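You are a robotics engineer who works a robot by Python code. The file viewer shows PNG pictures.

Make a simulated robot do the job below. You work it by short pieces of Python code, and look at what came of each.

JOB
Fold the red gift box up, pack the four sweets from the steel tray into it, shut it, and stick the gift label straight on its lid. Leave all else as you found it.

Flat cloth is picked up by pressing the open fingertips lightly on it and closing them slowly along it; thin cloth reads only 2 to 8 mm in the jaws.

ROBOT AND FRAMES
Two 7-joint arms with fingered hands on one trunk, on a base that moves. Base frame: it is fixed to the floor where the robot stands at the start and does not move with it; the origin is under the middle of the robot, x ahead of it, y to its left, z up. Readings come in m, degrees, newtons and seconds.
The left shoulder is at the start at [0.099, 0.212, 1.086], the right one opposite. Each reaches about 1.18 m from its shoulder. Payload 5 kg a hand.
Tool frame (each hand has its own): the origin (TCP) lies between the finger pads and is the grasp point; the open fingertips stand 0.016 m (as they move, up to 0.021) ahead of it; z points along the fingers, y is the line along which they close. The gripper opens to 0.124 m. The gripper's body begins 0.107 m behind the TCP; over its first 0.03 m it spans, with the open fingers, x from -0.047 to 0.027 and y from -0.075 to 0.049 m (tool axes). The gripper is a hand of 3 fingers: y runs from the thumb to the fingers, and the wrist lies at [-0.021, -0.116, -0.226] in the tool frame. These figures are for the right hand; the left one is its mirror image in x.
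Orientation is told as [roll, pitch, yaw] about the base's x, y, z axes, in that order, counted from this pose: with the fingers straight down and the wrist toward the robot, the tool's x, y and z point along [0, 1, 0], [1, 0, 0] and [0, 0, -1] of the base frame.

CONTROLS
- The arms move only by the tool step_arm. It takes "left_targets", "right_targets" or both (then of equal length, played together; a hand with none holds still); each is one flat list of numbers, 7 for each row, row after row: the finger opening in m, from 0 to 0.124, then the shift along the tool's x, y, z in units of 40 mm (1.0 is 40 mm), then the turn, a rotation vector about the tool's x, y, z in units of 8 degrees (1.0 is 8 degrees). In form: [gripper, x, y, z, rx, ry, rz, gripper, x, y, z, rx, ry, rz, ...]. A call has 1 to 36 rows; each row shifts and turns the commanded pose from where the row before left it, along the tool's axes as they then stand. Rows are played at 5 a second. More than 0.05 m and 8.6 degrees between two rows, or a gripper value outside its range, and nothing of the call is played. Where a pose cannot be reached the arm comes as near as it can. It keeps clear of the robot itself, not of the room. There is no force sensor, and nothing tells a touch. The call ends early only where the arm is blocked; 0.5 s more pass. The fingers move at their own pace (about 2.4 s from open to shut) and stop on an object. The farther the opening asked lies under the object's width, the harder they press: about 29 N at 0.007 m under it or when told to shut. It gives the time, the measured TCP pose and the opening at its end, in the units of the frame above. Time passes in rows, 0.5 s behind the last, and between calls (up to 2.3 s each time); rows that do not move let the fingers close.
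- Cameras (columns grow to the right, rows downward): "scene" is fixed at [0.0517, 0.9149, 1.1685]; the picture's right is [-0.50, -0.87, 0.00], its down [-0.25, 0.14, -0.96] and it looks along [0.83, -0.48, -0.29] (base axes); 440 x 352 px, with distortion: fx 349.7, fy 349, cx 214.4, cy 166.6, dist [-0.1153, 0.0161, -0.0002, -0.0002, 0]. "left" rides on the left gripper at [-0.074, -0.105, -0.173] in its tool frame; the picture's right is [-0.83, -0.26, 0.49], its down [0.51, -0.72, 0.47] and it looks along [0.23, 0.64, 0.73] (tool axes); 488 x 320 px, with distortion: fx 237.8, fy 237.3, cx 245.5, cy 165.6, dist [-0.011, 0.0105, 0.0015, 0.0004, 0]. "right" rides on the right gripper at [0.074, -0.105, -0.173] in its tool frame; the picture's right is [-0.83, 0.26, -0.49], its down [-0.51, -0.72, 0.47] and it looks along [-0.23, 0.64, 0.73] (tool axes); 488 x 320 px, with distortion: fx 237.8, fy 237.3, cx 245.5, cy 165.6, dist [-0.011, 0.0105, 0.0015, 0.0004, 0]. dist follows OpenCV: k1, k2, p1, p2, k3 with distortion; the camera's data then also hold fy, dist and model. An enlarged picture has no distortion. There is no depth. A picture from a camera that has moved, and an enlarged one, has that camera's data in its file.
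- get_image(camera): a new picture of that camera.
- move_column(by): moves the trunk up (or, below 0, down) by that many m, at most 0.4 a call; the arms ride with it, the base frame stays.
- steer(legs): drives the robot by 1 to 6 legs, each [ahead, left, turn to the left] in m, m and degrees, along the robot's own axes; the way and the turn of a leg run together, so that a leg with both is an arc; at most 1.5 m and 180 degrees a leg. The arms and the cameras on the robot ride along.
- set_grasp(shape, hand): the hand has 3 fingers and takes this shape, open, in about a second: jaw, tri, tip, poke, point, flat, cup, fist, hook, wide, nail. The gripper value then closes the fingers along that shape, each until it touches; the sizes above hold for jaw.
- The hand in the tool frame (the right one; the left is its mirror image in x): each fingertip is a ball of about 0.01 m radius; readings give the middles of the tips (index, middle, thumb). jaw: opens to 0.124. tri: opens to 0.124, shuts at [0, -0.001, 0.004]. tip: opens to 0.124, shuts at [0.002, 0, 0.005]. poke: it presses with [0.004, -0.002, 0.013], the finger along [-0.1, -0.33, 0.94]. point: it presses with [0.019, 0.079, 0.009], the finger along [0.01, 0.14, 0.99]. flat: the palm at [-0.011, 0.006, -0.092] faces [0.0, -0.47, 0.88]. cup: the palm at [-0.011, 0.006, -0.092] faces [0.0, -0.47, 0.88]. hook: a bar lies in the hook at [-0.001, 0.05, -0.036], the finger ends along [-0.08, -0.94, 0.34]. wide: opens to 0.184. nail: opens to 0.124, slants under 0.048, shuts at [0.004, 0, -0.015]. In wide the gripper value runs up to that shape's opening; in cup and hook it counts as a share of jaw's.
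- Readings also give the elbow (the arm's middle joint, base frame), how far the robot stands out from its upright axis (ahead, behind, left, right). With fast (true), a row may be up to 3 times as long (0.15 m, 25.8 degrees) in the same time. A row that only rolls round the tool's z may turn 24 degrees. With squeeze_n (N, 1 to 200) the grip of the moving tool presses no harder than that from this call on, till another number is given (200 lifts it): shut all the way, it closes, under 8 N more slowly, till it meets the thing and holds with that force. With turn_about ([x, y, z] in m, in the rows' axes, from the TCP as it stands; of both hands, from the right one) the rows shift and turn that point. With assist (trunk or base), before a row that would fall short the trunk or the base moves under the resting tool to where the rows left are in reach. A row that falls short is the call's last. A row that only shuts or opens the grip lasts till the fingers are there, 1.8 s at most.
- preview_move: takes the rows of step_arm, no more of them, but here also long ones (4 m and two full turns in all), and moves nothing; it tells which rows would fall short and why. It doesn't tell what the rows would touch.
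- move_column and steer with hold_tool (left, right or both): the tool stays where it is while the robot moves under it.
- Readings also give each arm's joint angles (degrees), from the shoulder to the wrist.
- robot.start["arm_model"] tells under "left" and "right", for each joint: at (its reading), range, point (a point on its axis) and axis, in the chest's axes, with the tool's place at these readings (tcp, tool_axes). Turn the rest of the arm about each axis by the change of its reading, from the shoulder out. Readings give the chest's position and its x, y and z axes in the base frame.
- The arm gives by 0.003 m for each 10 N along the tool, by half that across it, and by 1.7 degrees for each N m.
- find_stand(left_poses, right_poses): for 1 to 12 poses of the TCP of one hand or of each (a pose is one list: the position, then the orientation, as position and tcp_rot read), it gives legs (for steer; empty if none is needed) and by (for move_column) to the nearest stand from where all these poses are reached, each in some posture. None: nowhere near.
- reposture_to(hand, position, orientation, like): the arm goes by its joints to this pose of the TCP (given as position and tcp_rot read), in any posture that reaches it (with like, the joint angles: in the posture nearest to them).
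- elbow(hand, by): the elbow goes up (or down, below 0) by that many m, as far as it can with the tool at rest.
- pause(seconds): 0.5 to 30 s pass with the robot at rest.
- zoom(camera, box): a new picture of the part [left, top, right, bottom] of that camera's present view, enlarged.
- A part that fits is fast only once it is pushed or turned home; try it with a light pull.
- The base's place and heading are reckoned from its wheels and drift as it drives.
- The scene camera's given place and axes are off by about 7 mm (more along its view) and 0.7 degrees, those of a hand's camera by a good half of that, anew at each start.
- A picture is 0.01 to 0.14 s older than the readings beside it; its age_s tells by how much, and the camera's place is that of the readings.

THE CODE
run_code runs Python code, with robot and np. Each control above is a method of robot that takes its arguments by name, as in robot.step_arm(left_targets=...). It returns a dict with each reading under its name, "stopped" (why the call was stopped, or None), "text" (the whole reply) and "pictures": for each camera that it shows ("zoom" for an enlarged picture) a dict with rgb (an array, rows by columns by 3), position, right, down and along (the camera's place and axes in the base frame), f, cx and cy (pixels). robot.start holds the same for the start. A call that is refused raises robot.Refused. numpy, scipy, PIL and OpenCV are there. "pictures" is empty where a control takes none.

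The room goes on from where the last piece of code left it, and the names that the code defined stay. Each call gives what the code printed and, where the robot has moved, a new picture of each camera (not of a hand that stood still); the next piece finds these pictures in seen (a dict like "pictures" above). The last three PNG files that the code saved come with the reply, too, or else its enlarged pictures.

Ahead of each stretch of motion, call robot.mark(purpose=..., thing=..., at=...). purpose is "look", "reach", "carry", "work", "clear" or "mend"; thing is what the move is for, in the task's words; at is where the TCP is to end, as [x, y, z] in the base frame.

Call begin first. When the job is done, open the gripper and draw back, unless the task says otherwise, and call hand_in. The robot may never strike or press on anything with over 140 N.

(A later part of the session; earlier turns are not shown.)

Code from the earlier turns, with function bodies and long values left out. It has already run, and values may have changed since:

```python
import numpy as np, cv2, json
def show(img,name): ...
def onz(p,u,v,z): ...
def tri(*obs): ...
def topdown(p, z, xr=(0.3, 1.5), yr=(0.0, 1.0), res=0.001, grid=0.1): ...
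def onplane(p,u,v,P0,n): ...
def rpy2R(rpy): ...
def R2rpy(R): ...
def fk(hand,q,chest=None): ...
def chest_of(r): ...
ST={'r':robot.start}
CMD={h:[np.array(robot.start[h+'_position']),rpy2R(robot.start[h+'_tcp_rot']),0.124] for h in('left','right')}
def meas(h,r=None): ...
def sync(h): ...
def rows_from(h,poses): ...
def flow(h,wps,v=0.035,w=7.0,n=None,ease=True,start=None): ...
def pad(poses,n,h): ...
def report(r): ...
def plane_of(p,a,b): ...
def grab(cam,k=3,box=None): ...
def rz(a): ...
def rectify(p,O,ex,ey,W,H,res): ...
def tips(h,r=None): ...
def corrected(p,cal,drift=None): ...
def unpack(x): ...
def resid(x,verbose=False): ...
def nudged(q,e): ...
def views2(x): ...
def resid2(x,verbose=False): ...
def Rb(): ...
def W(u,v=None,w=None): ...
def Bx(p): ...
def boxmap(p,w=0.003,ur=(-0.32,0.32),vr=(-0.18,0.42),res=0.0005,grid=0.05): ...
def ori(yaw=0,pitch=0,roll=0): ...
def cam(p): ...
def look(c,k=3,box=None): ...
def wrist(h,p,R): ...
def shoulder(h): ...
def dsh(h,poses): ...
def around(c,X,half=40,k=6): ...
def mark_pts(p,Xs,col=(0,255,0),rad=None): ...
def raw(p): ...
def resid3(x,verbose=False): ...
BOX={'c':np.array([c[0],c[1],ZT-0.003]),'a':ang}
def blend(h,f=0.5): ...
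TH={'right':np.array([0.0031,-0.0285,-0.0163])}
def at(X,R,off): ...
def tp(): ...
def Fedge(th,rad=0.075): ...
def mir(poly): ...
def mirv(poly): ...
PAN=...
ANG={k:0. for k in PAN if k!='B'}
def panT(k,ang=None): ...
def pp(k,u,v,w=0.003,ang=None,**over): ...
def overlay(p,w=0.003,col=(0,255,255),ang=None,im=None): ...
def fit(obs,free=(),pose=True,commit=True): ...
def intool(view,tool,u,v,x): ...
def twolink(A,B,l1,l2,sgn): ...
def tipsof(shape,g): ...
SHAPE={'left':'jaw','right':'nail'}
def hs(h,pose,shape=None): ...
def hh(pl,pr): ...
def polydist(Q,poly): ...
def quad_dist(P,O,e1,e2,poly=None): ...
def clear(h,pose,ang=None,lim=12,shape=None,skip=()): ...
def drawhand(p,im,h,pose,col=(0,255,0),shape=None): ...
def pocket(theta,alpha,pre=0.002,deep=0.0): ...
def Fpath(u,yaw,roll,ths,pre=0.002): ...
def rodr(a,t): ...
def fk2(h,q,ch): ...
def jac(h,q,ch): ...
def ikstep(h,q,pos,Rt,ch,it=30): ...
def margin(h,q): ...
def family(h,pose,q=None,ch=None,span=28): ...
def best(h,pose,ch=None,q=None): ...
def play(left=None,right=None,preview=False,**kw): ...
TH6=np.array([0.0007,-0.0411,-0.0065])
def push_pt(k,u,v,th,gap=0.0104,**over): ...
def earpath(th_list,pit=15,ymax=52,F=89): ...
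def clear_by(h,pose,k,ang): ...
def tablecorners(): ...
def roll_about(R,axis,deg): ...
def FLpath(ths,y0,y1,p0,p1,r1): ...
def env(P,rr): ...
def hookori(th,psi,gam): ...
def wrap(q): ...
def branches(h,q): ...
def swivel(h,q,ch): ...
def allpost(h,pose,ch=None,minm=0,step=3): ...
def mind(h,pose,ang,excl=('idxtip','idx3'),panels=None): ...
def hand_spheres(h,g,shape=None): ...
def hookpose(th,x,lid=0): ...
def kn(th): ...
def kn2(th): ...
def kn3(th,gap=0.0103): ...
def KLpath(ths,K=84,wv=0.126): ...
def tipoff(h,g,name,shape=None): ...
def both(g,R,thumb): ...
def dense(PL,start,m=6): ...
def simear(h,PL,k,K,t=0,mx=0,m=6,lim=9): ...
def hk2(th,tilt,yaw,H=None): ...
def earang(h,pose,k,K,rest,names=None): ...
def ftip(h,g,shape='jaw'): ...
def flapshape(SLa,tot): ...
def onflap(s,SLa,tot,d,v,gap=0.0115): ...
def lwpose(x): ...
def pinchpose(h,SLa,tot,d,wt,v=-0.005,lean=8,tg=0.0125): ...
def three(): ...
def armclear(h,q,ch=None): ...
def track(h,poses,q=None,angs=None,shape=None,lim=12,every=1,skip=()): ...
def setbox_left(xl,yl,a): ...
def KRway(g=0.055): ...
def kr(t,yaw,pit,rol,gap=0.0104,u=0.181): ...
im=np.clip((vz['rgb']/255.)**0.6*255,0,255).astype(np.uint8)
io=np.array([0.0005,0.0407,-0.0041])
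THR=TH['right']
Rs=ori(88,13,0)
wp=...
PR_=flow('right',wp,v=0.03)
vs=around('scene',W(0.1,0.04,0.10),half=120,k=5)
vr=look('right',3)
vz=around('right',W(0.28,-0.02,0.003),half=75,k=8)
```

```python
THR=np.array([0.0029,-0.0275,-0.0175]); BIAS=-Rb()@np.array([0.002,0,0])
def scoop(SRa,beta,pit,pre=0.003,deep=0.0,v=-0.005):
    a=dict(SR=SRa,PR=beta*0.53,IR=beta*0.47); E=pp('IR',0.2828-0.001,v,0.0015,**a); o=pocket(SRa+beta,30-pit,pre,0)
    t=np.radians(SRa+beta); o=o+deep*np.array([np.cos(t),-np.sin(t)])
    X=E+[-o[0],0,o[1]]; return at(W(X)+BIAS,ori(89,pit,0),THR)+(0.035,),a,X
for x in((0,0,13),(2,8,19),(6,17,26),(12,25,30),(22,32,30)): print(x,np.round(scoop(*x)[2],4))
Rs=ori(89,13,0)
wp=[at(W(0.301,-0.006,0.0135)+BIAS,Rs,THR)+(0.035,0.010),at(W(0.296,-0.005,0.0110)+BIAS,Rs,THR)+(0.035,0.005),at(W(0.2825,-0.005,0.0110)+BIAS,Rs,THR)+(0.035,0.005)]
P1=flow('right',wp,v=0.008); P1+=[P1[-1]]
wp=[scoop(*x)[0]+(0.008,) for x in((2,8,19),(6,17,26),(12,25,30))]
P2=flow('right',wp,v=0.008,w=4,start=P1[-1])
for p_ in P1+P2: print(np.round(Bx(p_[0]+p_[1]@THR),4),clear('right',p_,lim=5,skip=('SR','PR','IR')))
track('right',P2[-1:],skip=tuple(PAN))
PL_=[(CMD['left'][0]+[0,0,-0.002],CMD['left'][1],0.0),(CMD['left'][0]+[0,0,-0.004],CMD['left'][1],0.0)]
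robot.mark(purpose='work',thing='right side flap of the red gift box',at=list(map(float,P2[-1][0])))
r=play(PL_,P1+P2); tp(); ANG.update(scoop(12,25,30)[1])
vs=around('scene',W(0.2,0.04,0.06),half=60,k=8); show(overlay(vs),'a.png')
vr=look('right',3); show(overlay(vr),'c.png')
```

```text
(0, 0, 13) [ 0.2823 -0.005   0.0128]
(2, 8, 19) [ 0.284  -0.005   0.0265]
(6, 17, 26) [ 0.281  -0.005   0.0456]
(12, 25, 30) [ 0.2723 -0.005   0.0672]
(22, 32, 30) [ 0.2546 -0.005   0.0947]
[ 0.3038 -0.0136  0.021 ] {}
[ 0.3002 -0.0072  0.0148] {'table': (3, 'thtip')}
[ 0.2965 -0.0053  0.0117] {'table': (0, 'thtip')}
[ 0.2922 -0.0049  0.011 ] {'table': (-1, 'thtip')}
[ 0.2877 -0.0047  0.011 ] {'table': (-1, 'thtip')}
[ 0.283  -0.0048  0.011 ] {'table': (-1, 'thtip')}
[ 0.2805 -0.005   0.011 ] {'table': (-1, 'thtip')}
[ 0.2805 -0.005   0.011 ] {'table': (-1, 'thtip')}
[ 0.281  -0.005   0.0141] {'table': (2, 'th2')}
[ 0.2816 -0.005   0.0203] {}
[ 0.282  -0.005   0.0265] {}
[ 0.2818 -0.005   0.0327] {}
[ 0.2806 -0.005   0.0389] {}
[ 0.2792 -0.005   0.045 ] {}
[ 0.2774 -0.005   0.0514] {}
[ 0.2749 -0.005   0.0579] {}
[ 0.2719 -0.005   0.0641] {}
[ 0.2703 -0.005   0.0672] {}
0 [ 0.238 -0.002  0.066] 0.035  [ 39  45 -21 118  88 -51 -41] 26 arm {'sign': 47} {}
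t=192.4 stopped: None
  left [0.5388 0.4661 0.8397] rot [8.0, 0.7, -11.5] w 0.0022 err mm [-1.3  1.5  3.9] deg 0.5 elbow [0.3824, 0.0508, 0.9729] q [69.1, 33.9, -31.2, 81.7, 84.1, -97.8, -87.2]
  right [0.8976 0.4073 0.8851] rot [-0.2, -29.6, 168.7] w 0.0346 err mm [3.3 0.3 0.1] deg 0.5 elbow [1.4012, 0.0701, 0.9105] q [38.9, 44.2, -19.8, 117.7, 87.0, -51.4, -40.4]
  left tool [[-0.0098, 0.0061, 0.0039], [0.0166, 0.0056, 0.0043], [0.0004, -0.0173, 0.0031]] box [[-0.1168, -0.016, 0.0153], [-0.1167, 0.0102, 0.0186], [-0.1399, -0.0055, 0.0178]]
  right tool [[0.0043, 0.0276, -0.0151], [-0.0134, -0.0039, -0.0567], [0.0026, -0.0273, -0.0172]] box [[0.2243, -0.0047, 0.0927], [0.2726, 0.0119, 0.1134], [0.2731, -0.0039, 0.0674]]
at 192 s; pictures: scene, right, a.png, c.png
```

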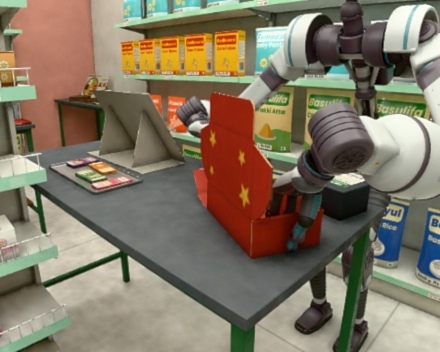

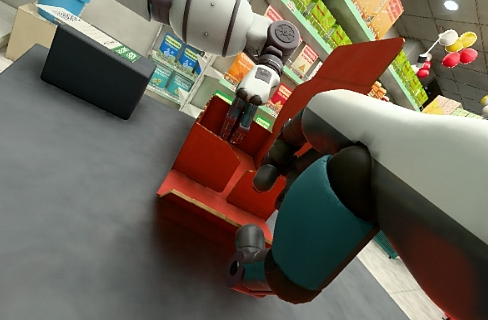

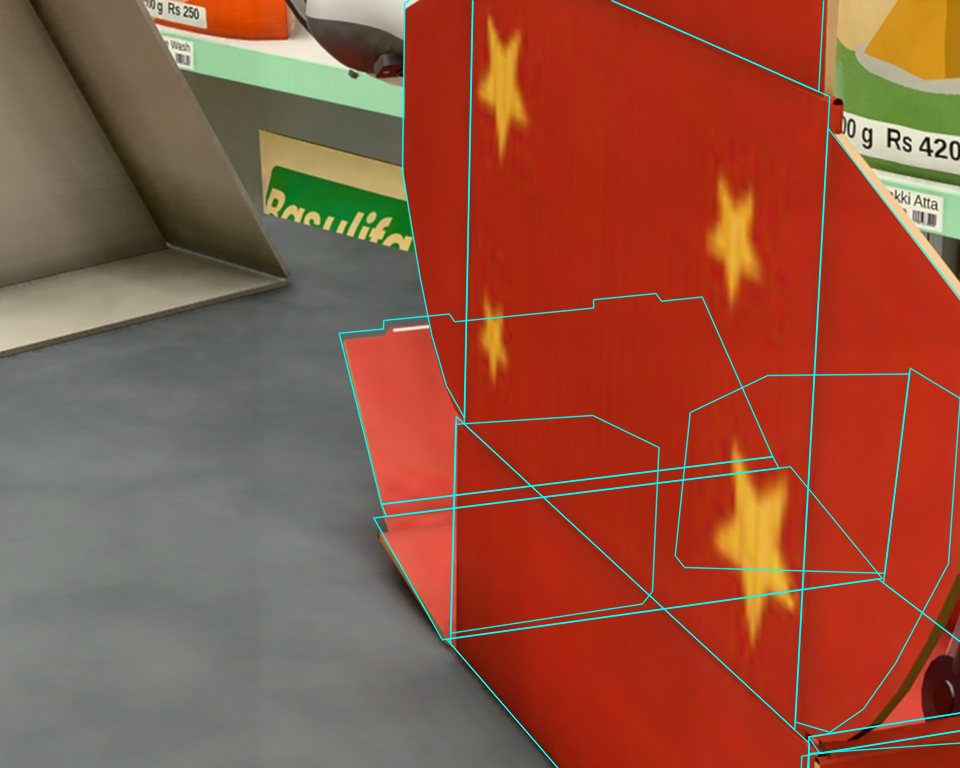

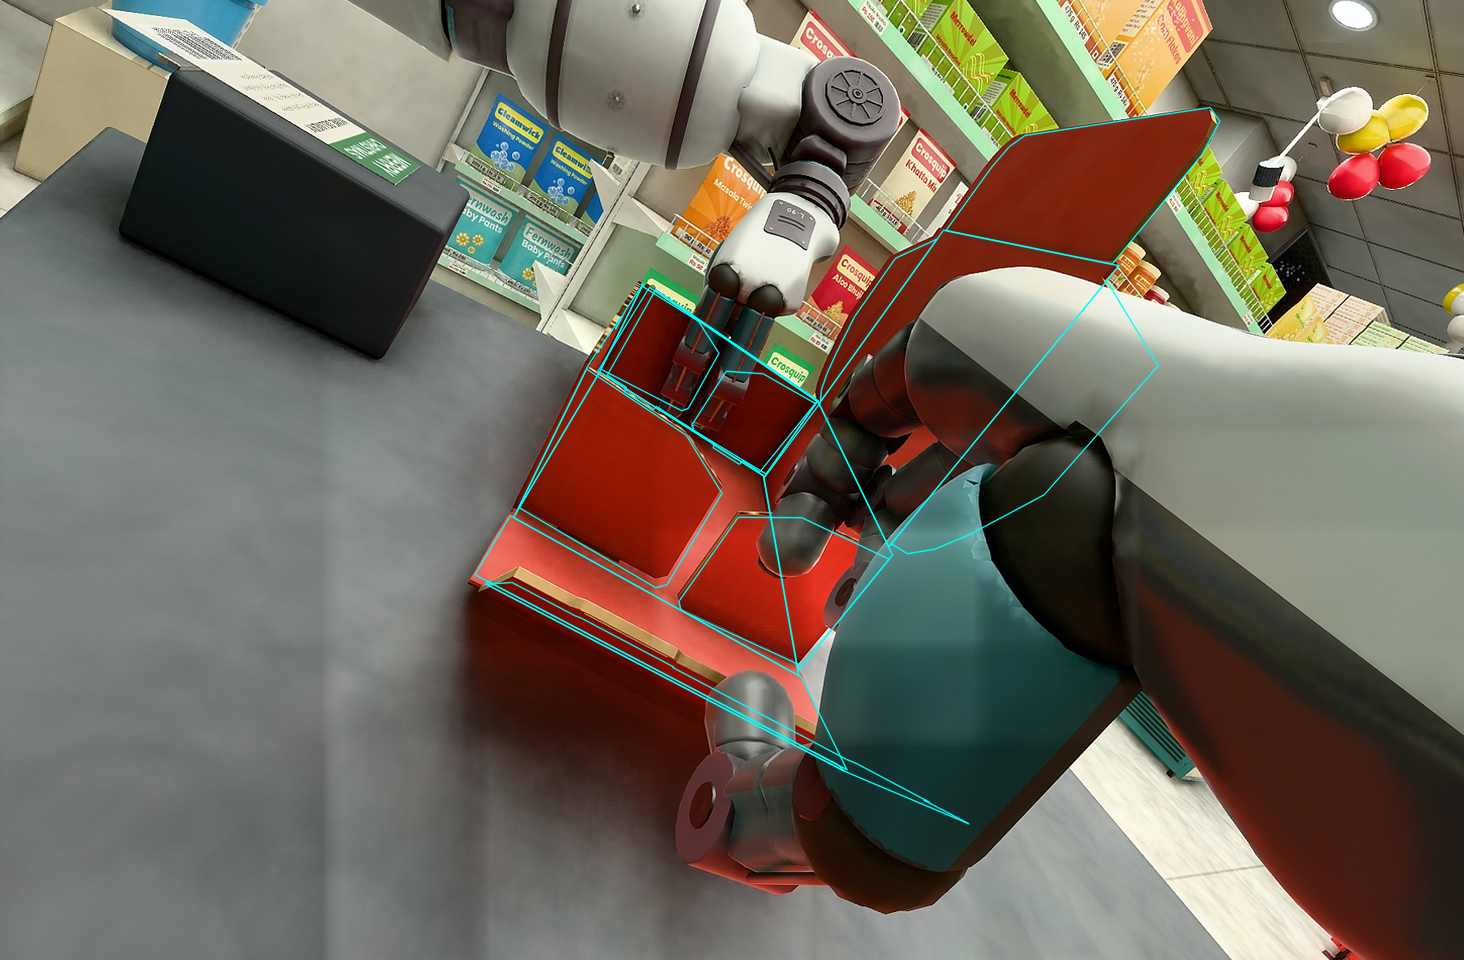

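```python
ANG['FR']=84
up=[(22,32,30,0.003,0),(35,36,30,0.002,0.001),(50,39,30,0.001,0.006),(65,40,30,0,0.014),(78,40,28,0,0.018),(88,42,26,0,0.020)]
wp=[scoop(*x)[0]+(0.02,) for x in up]
wp.append(wp[-1][:3]+(0.002,))
back=[scoop(74,26,26,0,0.018)[0]+(0.025,),scoop(58,10,26,0,0.012)[0]+(0.025,),at(W(0.262,-0.008,0.128),ori(86,28,0),THR)+(0.05,0.025)]
PR_=flow('right',wp[:-1],v=0.02); PR_+=flow('right',back,v=0.025,start=PR_[-1])
for x in up: 
    p_,a,X=scoop(*x); print(np.round(X,3),clear('right',p_,a,lim=14))
track('right',PR_,every=2,skip=('SR','PR','IR'),lim=20)
print(clear('right',PR_[-1][:2]+(0.124,),dict(SR=54,PR=4,IR=3),lim=30,shape='jaw'),clear('right',PR_[-1][:2]+(0.05,),dict(SR=54,PR=4,IR=3),lim=30))
print(min(hh(tuple(CMD['left']),p_)[0] for p_ in PR_))
play(None,PR_,preview=True)
```

```text
[ 0.255 -0.005  0.095] {'IR': (-7, 'thtip')}
[ 0.229 -0.005  0.119] {'IR': (-5, 'thtip')}
[ 0.193 -0.005  0.131] {'IR': (-3, 'thtip')}
[ 0.159 -0.005  0.136] {'IR': (-3, 'thtip')}
[ 0.13  -0.005  0.136] {'IR': (-3, 'thtip')}
[ 0.106 -0.005  0.132] {'IR': (-3, 'thtip')}
0 [ 0.233 -0.002  0.075] 0.035  [ 40  44 -20 118  86 -52 -39] 26 arm {'sign': 52} {'sign': (54, 'wrist')}
2 [ 0.21  -0.002  0.105] 0.035  [ 45  42 -22 119  84 -53 -33] 25 arm {} {}
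4 [ 0.177 -0.002  0.125] 0.035  [ 49  39 -25 119  80 -55 -29] 25 arm {} {}
6 [ 0.139 -0.002  0.134] 0.035  [ 53  36 -28 117  76 -56 -25] 26 arm {} {}
8 [ 0.1   -0.002  0.134] 0.035  [ 57  32 -31 115  71 -57 -22] 28 arm {} {}
10 [ 0.072 -0.002  0.128] 0.035  [ 59  29 -34 113  67 -59 -20] 31 arm {'table': 53} {}
12 [ 0.106 -0.002  0.132] 0.035  [ 58  32 -32 115  70 -59 -21] 28 arm {} {}
14 [ 0.151 -0.001  0.13 ] 0.035  [ 54  37 -29 118  75 -59 -23] 26 arm {} {}
16 [ 0.196 -0.002  0.127] 0.041  [ 49  42 -25 120  78 -56 -25] 23 arm {} {}
18 [ 0.23  -0.003  0.125] 0.05  [ 45  45 -21 123  81 -54 -27] 21 arm {} {}
{'sign': (86, 'wrist')} {'sign': (86, 'wrist'), 'IR': (10, 'idxtip')}
109
19 rows; every row is in reach
right fingertips at the last pose, as now bent (base frame): [[0.869, 0.407, 0.97], [0.92, 0.412, 0.992], [0.918, 0.396, 0.946]]
at 192 s; pictures: scene
```

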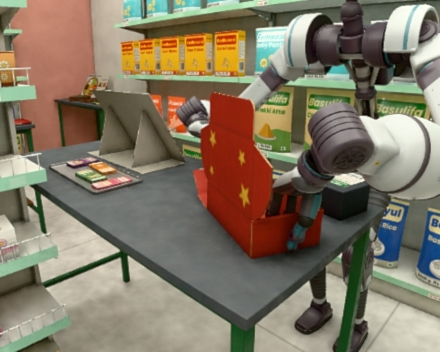

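```python
PR_=flow('right',wp[:-1],v=0.02)
robot.mark(purpose='work',thing='right side wall of the red gift box',at=list(map(float,PR_[-1][0])))
r=play(None,PR_); tp(); ANG.update(scoop(88,42,26)[1])
vs=around('scene',W(0.05,0.04,0.10),half=110,k=5); show(overlay(vs),'a.png')
vr=look('right',3); show(overlay(vr),'c.png')
```

```text
t=195.0 stopped: None
  left [0.5393 0.4657 0.8399] rot [8.0, 0.6, -11.6] w 0.0019 err mm [-0.8  1.1  4.1] deg 0.4 elbow [0.3836, 0.0467, 0.9684] q [69.1, 33.9, -31.2, 81.8, 84.2, -98.0, -87.1]
  right [0.7344 0.4355 0.9464] rot [-0.1, -25.5, 168.8] w 0.0356 err mm [ 3.3 -1.1 -0.8] deg 0.5 elbow [1.2629, 0.1901, 0.9045] q [59.2, 29.0, -33.9, 113.0, 67.4, -59.9, -19.8]
  left tool [[-0.0105, 0.0067, 0.0051], [0.0166, 0.0056, 0.0043], [0.0004, -0.0173, 0.0031]] box [[-0.1156, -0.0169, 0.0142], [-0.1161, 0.0099, 0.0188], [-0.1393, -0.0058, 0.0179]]
  right tool [[0.0043, 0.0276, -0.0151], [-0.0134, -0.0039, -0.0567], [0.0015, -0.0296, -0.0172]] box [[0.0568, -0.006, 0.1528], [0.1035, 0.0108, 0.1768], [0.1094, -0.0041, 0.1301]]
at 195 s; pictures: scene, right, a.png, c.png
```

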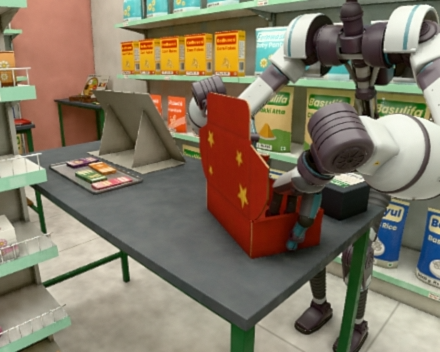

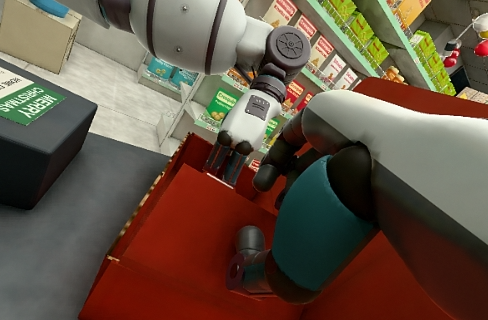

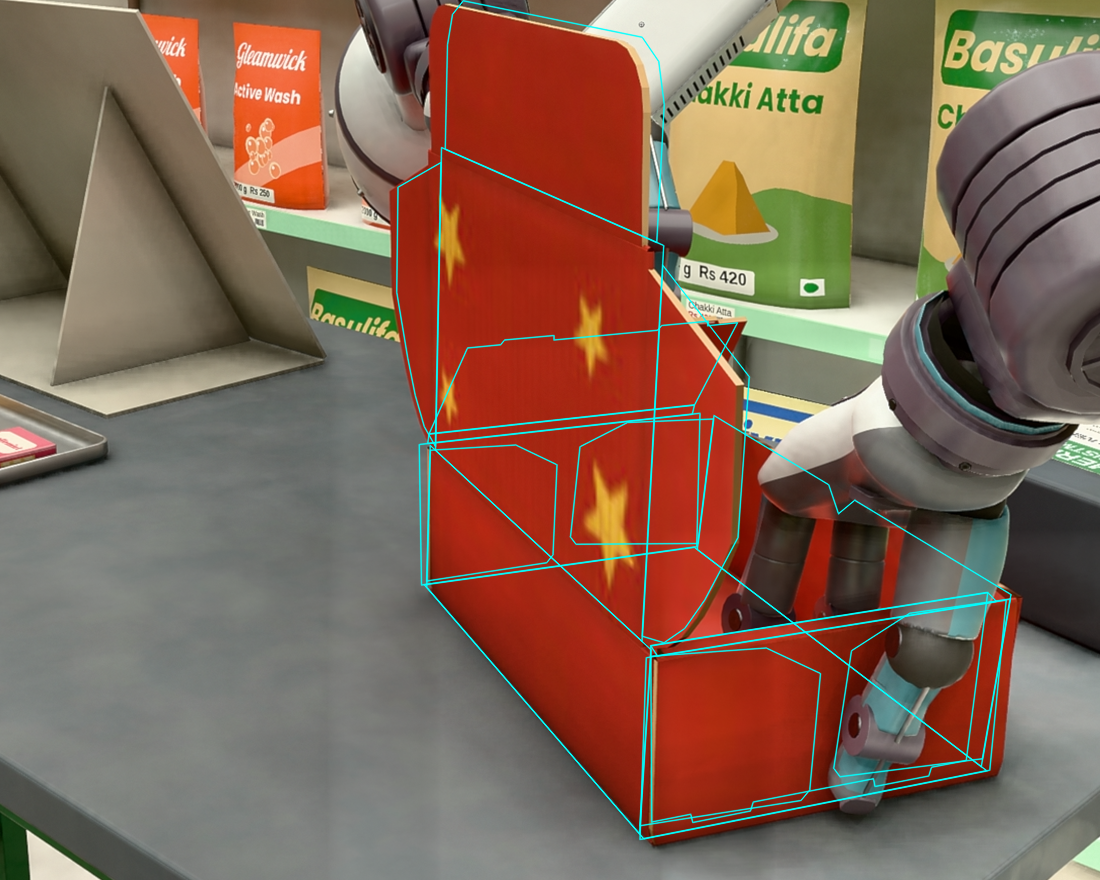

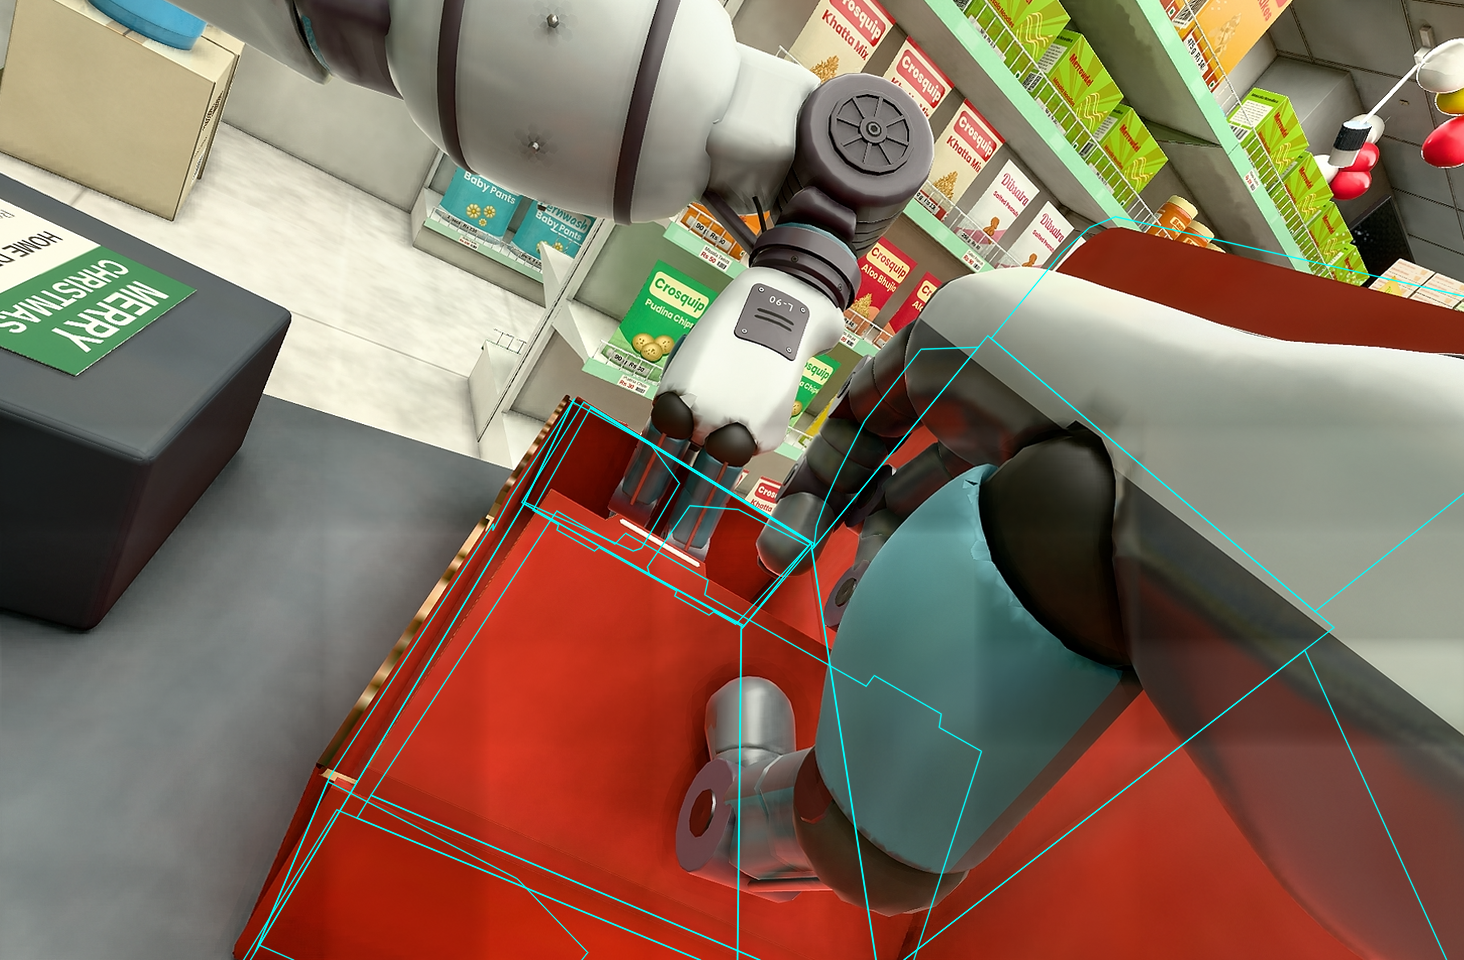

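```python
back=[scoop(74,26,26,0,0.017)[0]+(0.025,),scoop(60,11,26,0,0.009)[0]+(0.025,),at(W(0.262,-0.008,0.140),ori(86,28,0),THR)+(0.05,0.025)]
PR_=flow('right',back,v=0.025)
robot.mark(purpose='reach',thing='inner flap of the right side wall',at=list(map(float,PR_[-1][0])))
r=play(None,PR_)
r=robot.set_grasp(shape='jaw',hand='right'); ST['r']=r; SHAPE['right']='jaw'; CMD['right'][2]=0.124; tp(); ANG.update(SR=55,PR=4,IR=3,K=89.5)
vs=around('scene',W(0.05,0.04,0.10),half=110,k=5); show(overlay(vs),'a.png')
vr=look('right',3); show(overlay(vr),'c.png')
```

```text
t=197.7 stopped: None
  left [0.5395 0.4642 0.84  ] rot [7.8, 0.5, -11.7] w 0.0024 err mm [-0.6 -0.4  4.2] deg 0.3 elbow [0.384, 0.0485, 0.9678] q [69.0, 33.9, -31.3, 81.7, 84.2, -98.1, -87.3]
  right [0.8877 0.4067 0.9551] rot [-0.3, -27.6, 165.7] w 0.0497 err mm [ 1.5 -0.5 -1.5] deg 0.5 elbow [1.3995, 0.1018, 0.9344] q [45.1, 45.2, -19.9, 123.3, 80.1, -55.2, -25.4]
  left tool [[-0.0053, 0.0065, 0.0039], [0.015, 0.0068, 0.0043], [0.002, -0.0157, 0.0032]] box [[-0.1152, -0.0133, 0.0162], [-0.1144, 0.0068, 0.0186], [-0.1372, -0.0056, 0.0181]]
  right tool [[0.0081, 0.0643, 0.0065], [-0.0148, 0.0627, 0.0053], [0.0013, -0.0711, 0.0021]] box [[0.1706, -0.0068, 0.1599], [0.1743, 0.0159, 0.1603], [0.2929, -0.0086, 0.1011]]
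at 201 s; pictures: scene, right, a.png, c.png
```

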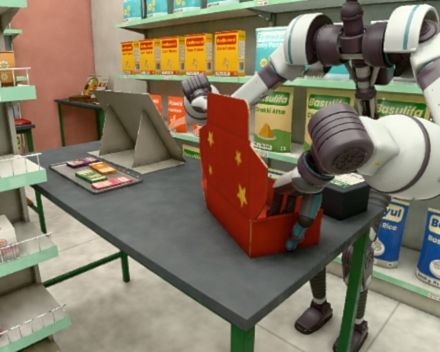

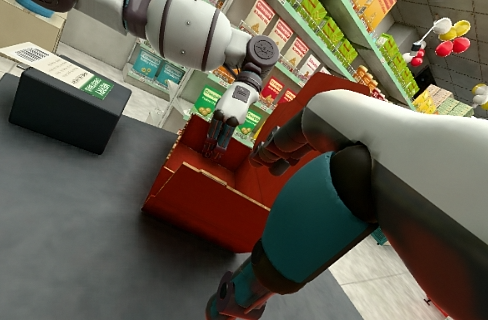

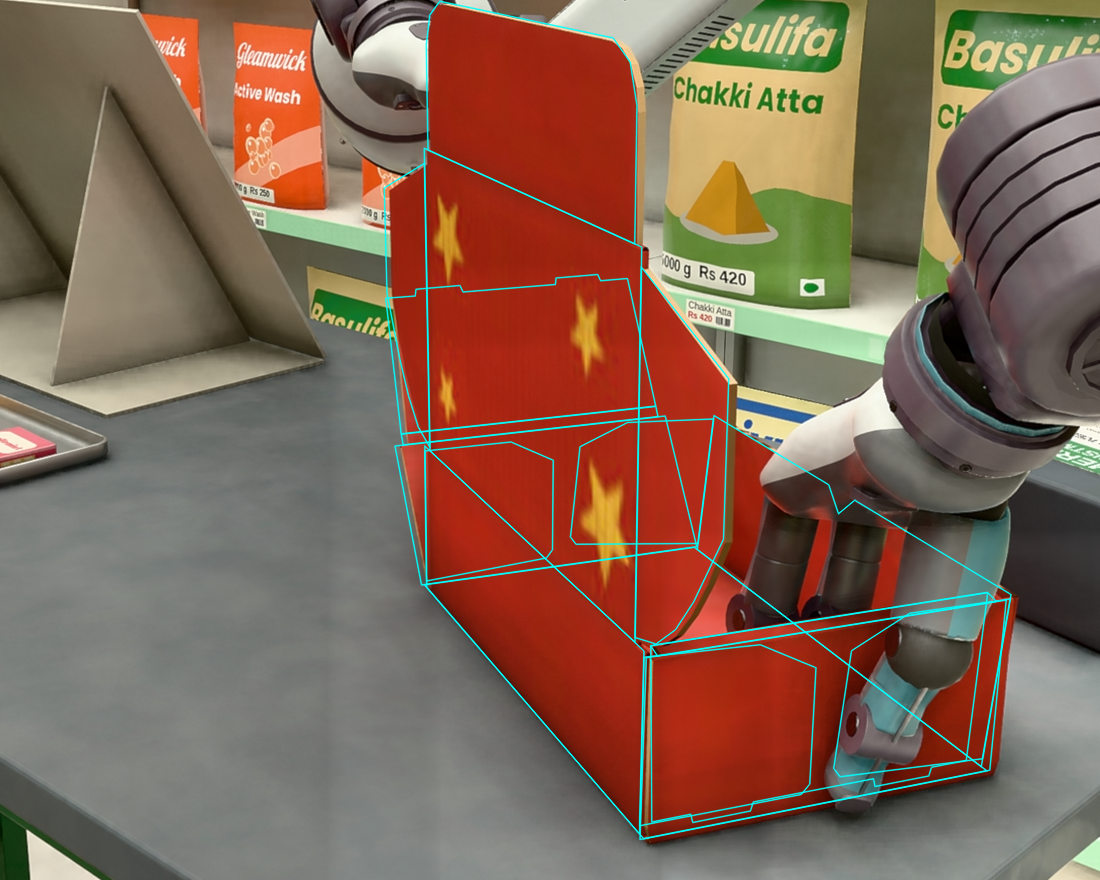

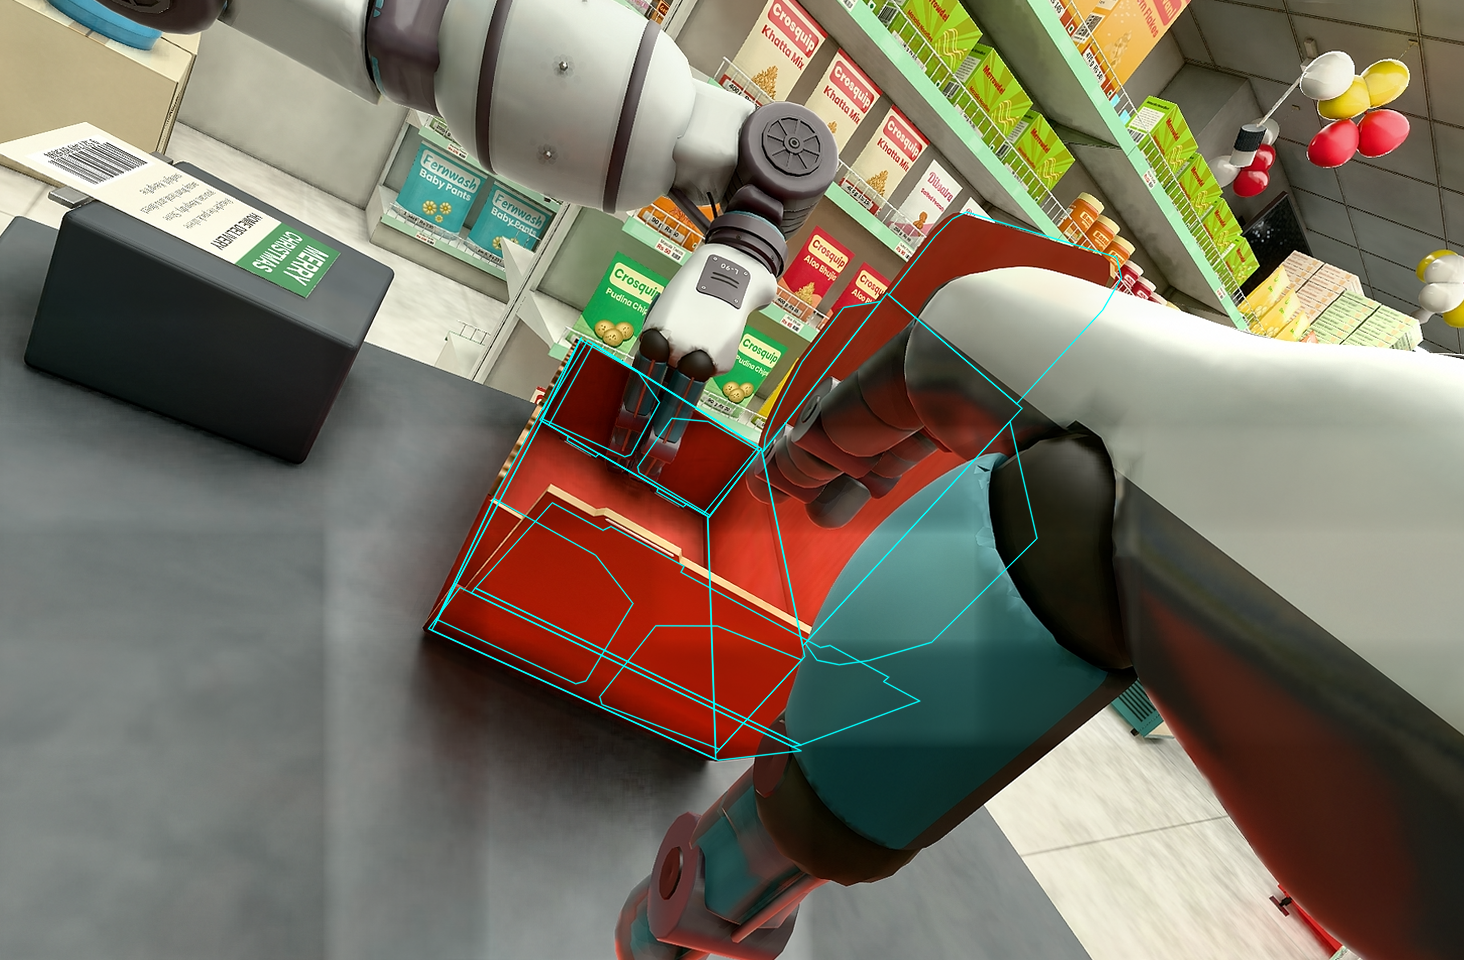

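```python
fit([(vs,('Lid',-0.1175,0.301,0.003),648,248),(vs,('DL',-0.1825,0.2715,0.003),737,383),(vs,('DR',0.1825,0.2715,0.0),389,189),(vs,('T',0.092,0.37,0.0),440,6),(vs,('F',-0.1253,-0.1514,0.003),1015,596),(vs,('SL',-0.129,0.078,0.003),647,838),(vs,('SL',-0.129,-0.078,0.0),996,775),
(vr,('IR',0.2828,-0.0705,0.003),551,486),(vr,('IR',0.2828,-0.027,0.003),683,557),(vr,('F',-0.1253,-0.1514,0.003),579,337),(vr,('F',0.1253,-0.1514,0.003),494,498),(vr,('DL',-0.1825,0.2715,0.003),843,307),(vr,('SR',0.129,-0.078,0.0),424,627),(vr,('SR',0.129,0.078,0.0),712,765)],free=['K','Lid','F','SR','IR'],pose=True)
ANG.update(PL=75,IL=105)
def rwpose(SRa,tot,d,v,pit,g,lean=6,yaw=89,gap=0.0115):
    X,a=onflap('R',SRa,tot,d,v,gap); R=roll_about(ori(yaw,pit,0),[1,0,0],lean); return at(W(X)+BIAS,R,ftip('right',g-0.004))+(g,),a
def pinchpose(h,SLa,tot,d,wt,v=-0.003,lean=6,tg=0.0125,dp=0):
    s='L' if h=='left' else 'R'; sg=-1 if s=='L' else 1
    X,a=onflap(s,SLa,tot,d,v,0.0104); T=pp('S'+s,sg*(0.129+wt),v,-tg,**a)
    D=X-T; g=max(np.linalg.norm(D)-0.0208,0); pit=np.degrees(np.arctan2(D[2],abs(D[0])))+dp
    R=roll_about(ori(90*sg,pit,0),[1,0,0],lean); c=(ftip(h,g)+tipoff(h,g,'thtip','jaw'))/2
    return at(W((X+T)/2)+BIAS,R,c)+(g,),a,pit
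wp=[at(W(0.215,0.0,0.160),roll_about(ori(87,32,0),[1,0,0],2),ftip('right',0.09))+(0.09,0.025),at(W(0.238,-0.002,0.135),roll_about(ori(88,37,0),[1,0,0],4),ftip('right',0.072))+(0.072,0.025)]
seq=[rwpose(56,10,0.050,-0.003,40,0.068,gap=0.014),rwpose(70,24,0.048,-0.003,42,0.068),rwpose(86,36,0.048,-0.003,42,0.068),rwpose(89,60,0.049,-0.003,38,0.068),rwpose(89,84,0.050,-0.003,33,0.068)]
for x in((89,108,0.053,0.040),(89,135,0.053,0.030),(89.5,157,0.054,0.025)):
    p_,a,pit=pinchpose('right',*x); seq.append((p_[:2]+(p_[2]+0.002,),a))
for p_,a in seq: print({k:round(x) for k,x in a.items()},np.round(Bx(p_[0]),3),round(p_[2],3),clear('right',p_,a,lim=14),hh(tuple(CMD['left']),p_)[0])
PR_=flow('right',wp+[s[0]+(0.02,) for s in seq],v=0.02)
track('right',PR_[:7],lim=14); track('right',PR_,every=3,skip=tuple(PAN))
play(None,PR_,preview=True)
```

```text
box [0.6603 0.4485 0.8191] -10.48 moved(box frame) mm [ 0.1 -2.4  0. ] {'K': np.float64(91.9), 'Lid': np.float64(-3.7), 'F': np.float64(85.6), 'SR': np.float64(61.3), 'IR': np.float64(-1.2)}
 res [1.4 2.9 1.9 2.6 0.8 3.  3.  1.9 3.1 2.6 4.9 1.3 5.4 1.8] nudge mm [array([-0. ,  0.4,  0.8]), array([ 0.1, -1.4,  0.3])]
{'SR': 56, 'PR': 6, 'IR': 4} [ 0.242 -0.005  0.085] 0.068 {'IR': (-9, 'mid2')} 263
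{'SR': 70, 'PR': 13, 'IR': 11} [ 0.198 -0.005  0.103] 0.068 {'IR': (-2, 'idxtip')} 222
{'SR': 86, 'PR': 20, 'IR': 16} [ 0.151 -0.005  0.107] 0.068 {'IR': (-2, 'idxtip')} 176
{'SR': 89, 'PR': 33, 'IR': 27} [ 0.126 -0.005  0.098] 0.068 {'FR': (14, 'thtip'), 'IR': (0, 'idxtip')} 148
{'SR': 89, 'PR': 46, 'IR': 38} [ 0.113 -0.005  0.083] 0.068 {'FR': (3, 'thtip'), 'KR': (4, 'thtip'), 'SR': (5, 'thtip'), 'IR': (1, 'idxtip')} 131
{'SR': 89, 'PR': 59, 'IR': 49} [ 0.107 -0.005  0.064] 0.064 {'FR': (-1, 'thtip'), 'KR': (0, 'thtip'), 'SR': (1, 'thtip'), 'IR': (0, 'idxtip')} 118
{'SR': 89, 'PR': 72, 'IR': 63} [ 0.11  -0.005  0.046] 0.052 {'FR': (-2, 'thtip'), 'KR': (0, 'thtip'), 'SR': (1, 'thtip'), 'IR': (1, 'idxtip')} 117
{'SR': 90, 'PR': 81, 'IR': 76} [ 0.116 -0.005  0.035] 0.036 {'FR': (-3, 'thtip'), 'KR': (1, 'thtip'), 'SR': (0, 'thtip'), 'IR': (2, 'idxtip')} 115
0 [ 0.236 -0.001  0.137] 0.119  [ 44  46 -19 123  82 -54 -27] 20 arm {} {}
1 [ 0.247 -0.003  0.137] 0.108  [ 41  47 -17 124  84 -53 -30] 20 arm {} {}
2 [ 0.257 -0.005  0.136] 0.097  [ 39  48 -15 124  86 -52 -33] 19 arm {} {}
3 [ 0.267 -0.006  0.132] 0.086  [ 36  48 -13 124  90 -50 -38] 19 arm {} {'IR': (14, 'idxtip')}
4 [ 0.276 -0.005  0.115] 0.075  [ 32  47 -11 123  94 -48 -46] 21 arm {'sign': 58} {}
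5 [ 0.271 -0.005  0.1  ] 0.071  [ 31  45 -11 121  96 -47 -51] 22 arm {'sign': 48} {}
6 [ 0.251 -0.005  0.087] 0.069  [ 31  43 -13 120  95 -47 -54] 24 arm {'sign': 44} {'IR': (-4, 'mid2')}
0 [ 0.236 -0.001  0.137] 0.119  [ 44  46 -19 123  82 -54 -27] 20 arm {} {}
3 [ 0.267 -0.006  0.132] 0.086  [ 36  48 -13 124  90 -50 -38] 19 arm {} {}
6 [ 0.251 -0.005  0.087] 0.069  [ 31  43 -13 120  95 -47 -54] 24 arm {'sign': 44} {}
9 [ 0.196 -0.005  0.103] 0.068  [ 37  38 -17 119  91 -45 -51] 25 arm {} {}
12 [ 0.137 -0.005  0.104] 0.068  [ 43  34 -24 117  81 -46 -43] 26 arm {} {}
15 [ 0.107 -0.005  0.06 ] 0.061  [ 52  32 -33 115  64 -57 -28] 29 arm {'table': 55} {}
18 [ 0.116 -0.005  0.035] 0.036  [ 59  30 -40 113  55 -71 -18] 30 arm {'table': 53} {}
19 rows; every row is in reach
right fingertips at the last pose, as now bent (base frame): [[0.707, 0.426, 0.854], [0.708, 0.451, 0.857], [0.845, 0.411, 0.842]]
at 203 s; pictures: scene
```

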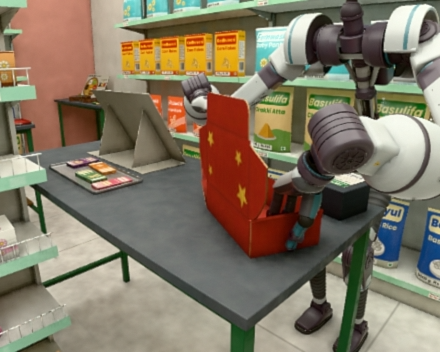

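```python
wp=[at(W(0.212,0.0,0.164),roll_about(ori(87,33,0),[1,0,0],2),ftip('right',0.09))+(0.09,0.025),at(W(0.230,-0.002,0.140),roll_about(ori(88,40,0),[1,0,0],4),ftip('right',0.072))+(0.072,0.025)]
seq[0]=rwpose(62,8,0.056,-0.003,44,0.068,gap=0.014); seq[1]=rwpose(73,24,0.051,-0.003,44,0.068)
PR_=flow('right',wp+[s[0]+(0.02,) for s in seq],v=0.02)
track('right',PR_[2:7],lim=14)
robot.mark(purpose='work',thing='inner flap of the right side wall',at=list(map(float,PR_[-1][0])))
r=play(None,PR_); tp(); ANG.update(seq[-1][1])
vs=around('scene',W(0.0,0.0,0.06),half=80,k=6); show(overlay(vs),'a.png')
vr=look('right',3); show(overlay(vr),'c.png')
vl=look('left',3); show(vl['rgb'],'b.png')
```

```text
0 [ 0.256 -0.005  0.138] 0.097  [ 39  48 -15 124  87 -51 -34] 19 arm {} {}
1 [ 0.263 -0.005  0.135] 0.086  [ 36  47 -13 124  91 -49 -39] 20 arm {} {}
2 [ 0.267 -0.005  0.117] 0.075  [ 32  46 -10 122  97 -47 -49] 21 arm {'sign': 54} {'IR': (11, 'idxtip')}
3 [ 0.259 -0.005  0.104] 0.07  [ 30  43 -10 120  99 -47 -55] 23 arm {'sign': 43} {'IR': (5, 'idxtip')}
4 [ 0.237 -0.005  0.096] 0.068  [ 31  40 -12 119  99 -46 -58] 25 arm {'sign': 41} {'IR': (-11, 'idx3')}
t=207.3 stopped: None
  left [0.5398 0.4651 0.8402] rot [7.8, 0.2, -11.7] w 0.0022 err mm [-0.3  0.5  4.4] deg 0.3 elbow [0.3857, 0.0498, 0.9718] q [69.1, 33.8, -31.2, 81.5, 84.4, -98.1, -87.2]
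  right [0.7744 0.422  0.8526] rot [-6.2, -6.6, 169.9] w 0.0473 err mm [ 1.5 -0.3 -1.2] deg 0.4 elbow [1.2649, 0.187, 0.8981] q [58.3, 29.7, -39.5, 113.4, 54.0, -71.5, -18.3]
  left tool [[-0.008, 0.0076, 0.0049], [0.0156, 0.0081, 0.0031], [0.0005, -0.016, 0.003]] box [[-0.1141, -0.013, 0.0151], [-0.1131, 0.0101, 0.0201], [-0.1375, -0.0044, 0.0182]]
  right tool [[0.0078, 0.0343, 0.0047], [-0.0157, 0.0336, 0.0055], [0.0005, -0.0315, 0.0032]] box [[0.0823, -0.0128, 0.0319], [0.0831, 0.0106, 0.0336], [0.1479, -0.0053, 0.0266]]
at 208 s; pictures: scene, right, a.png, c.png, b.png
```

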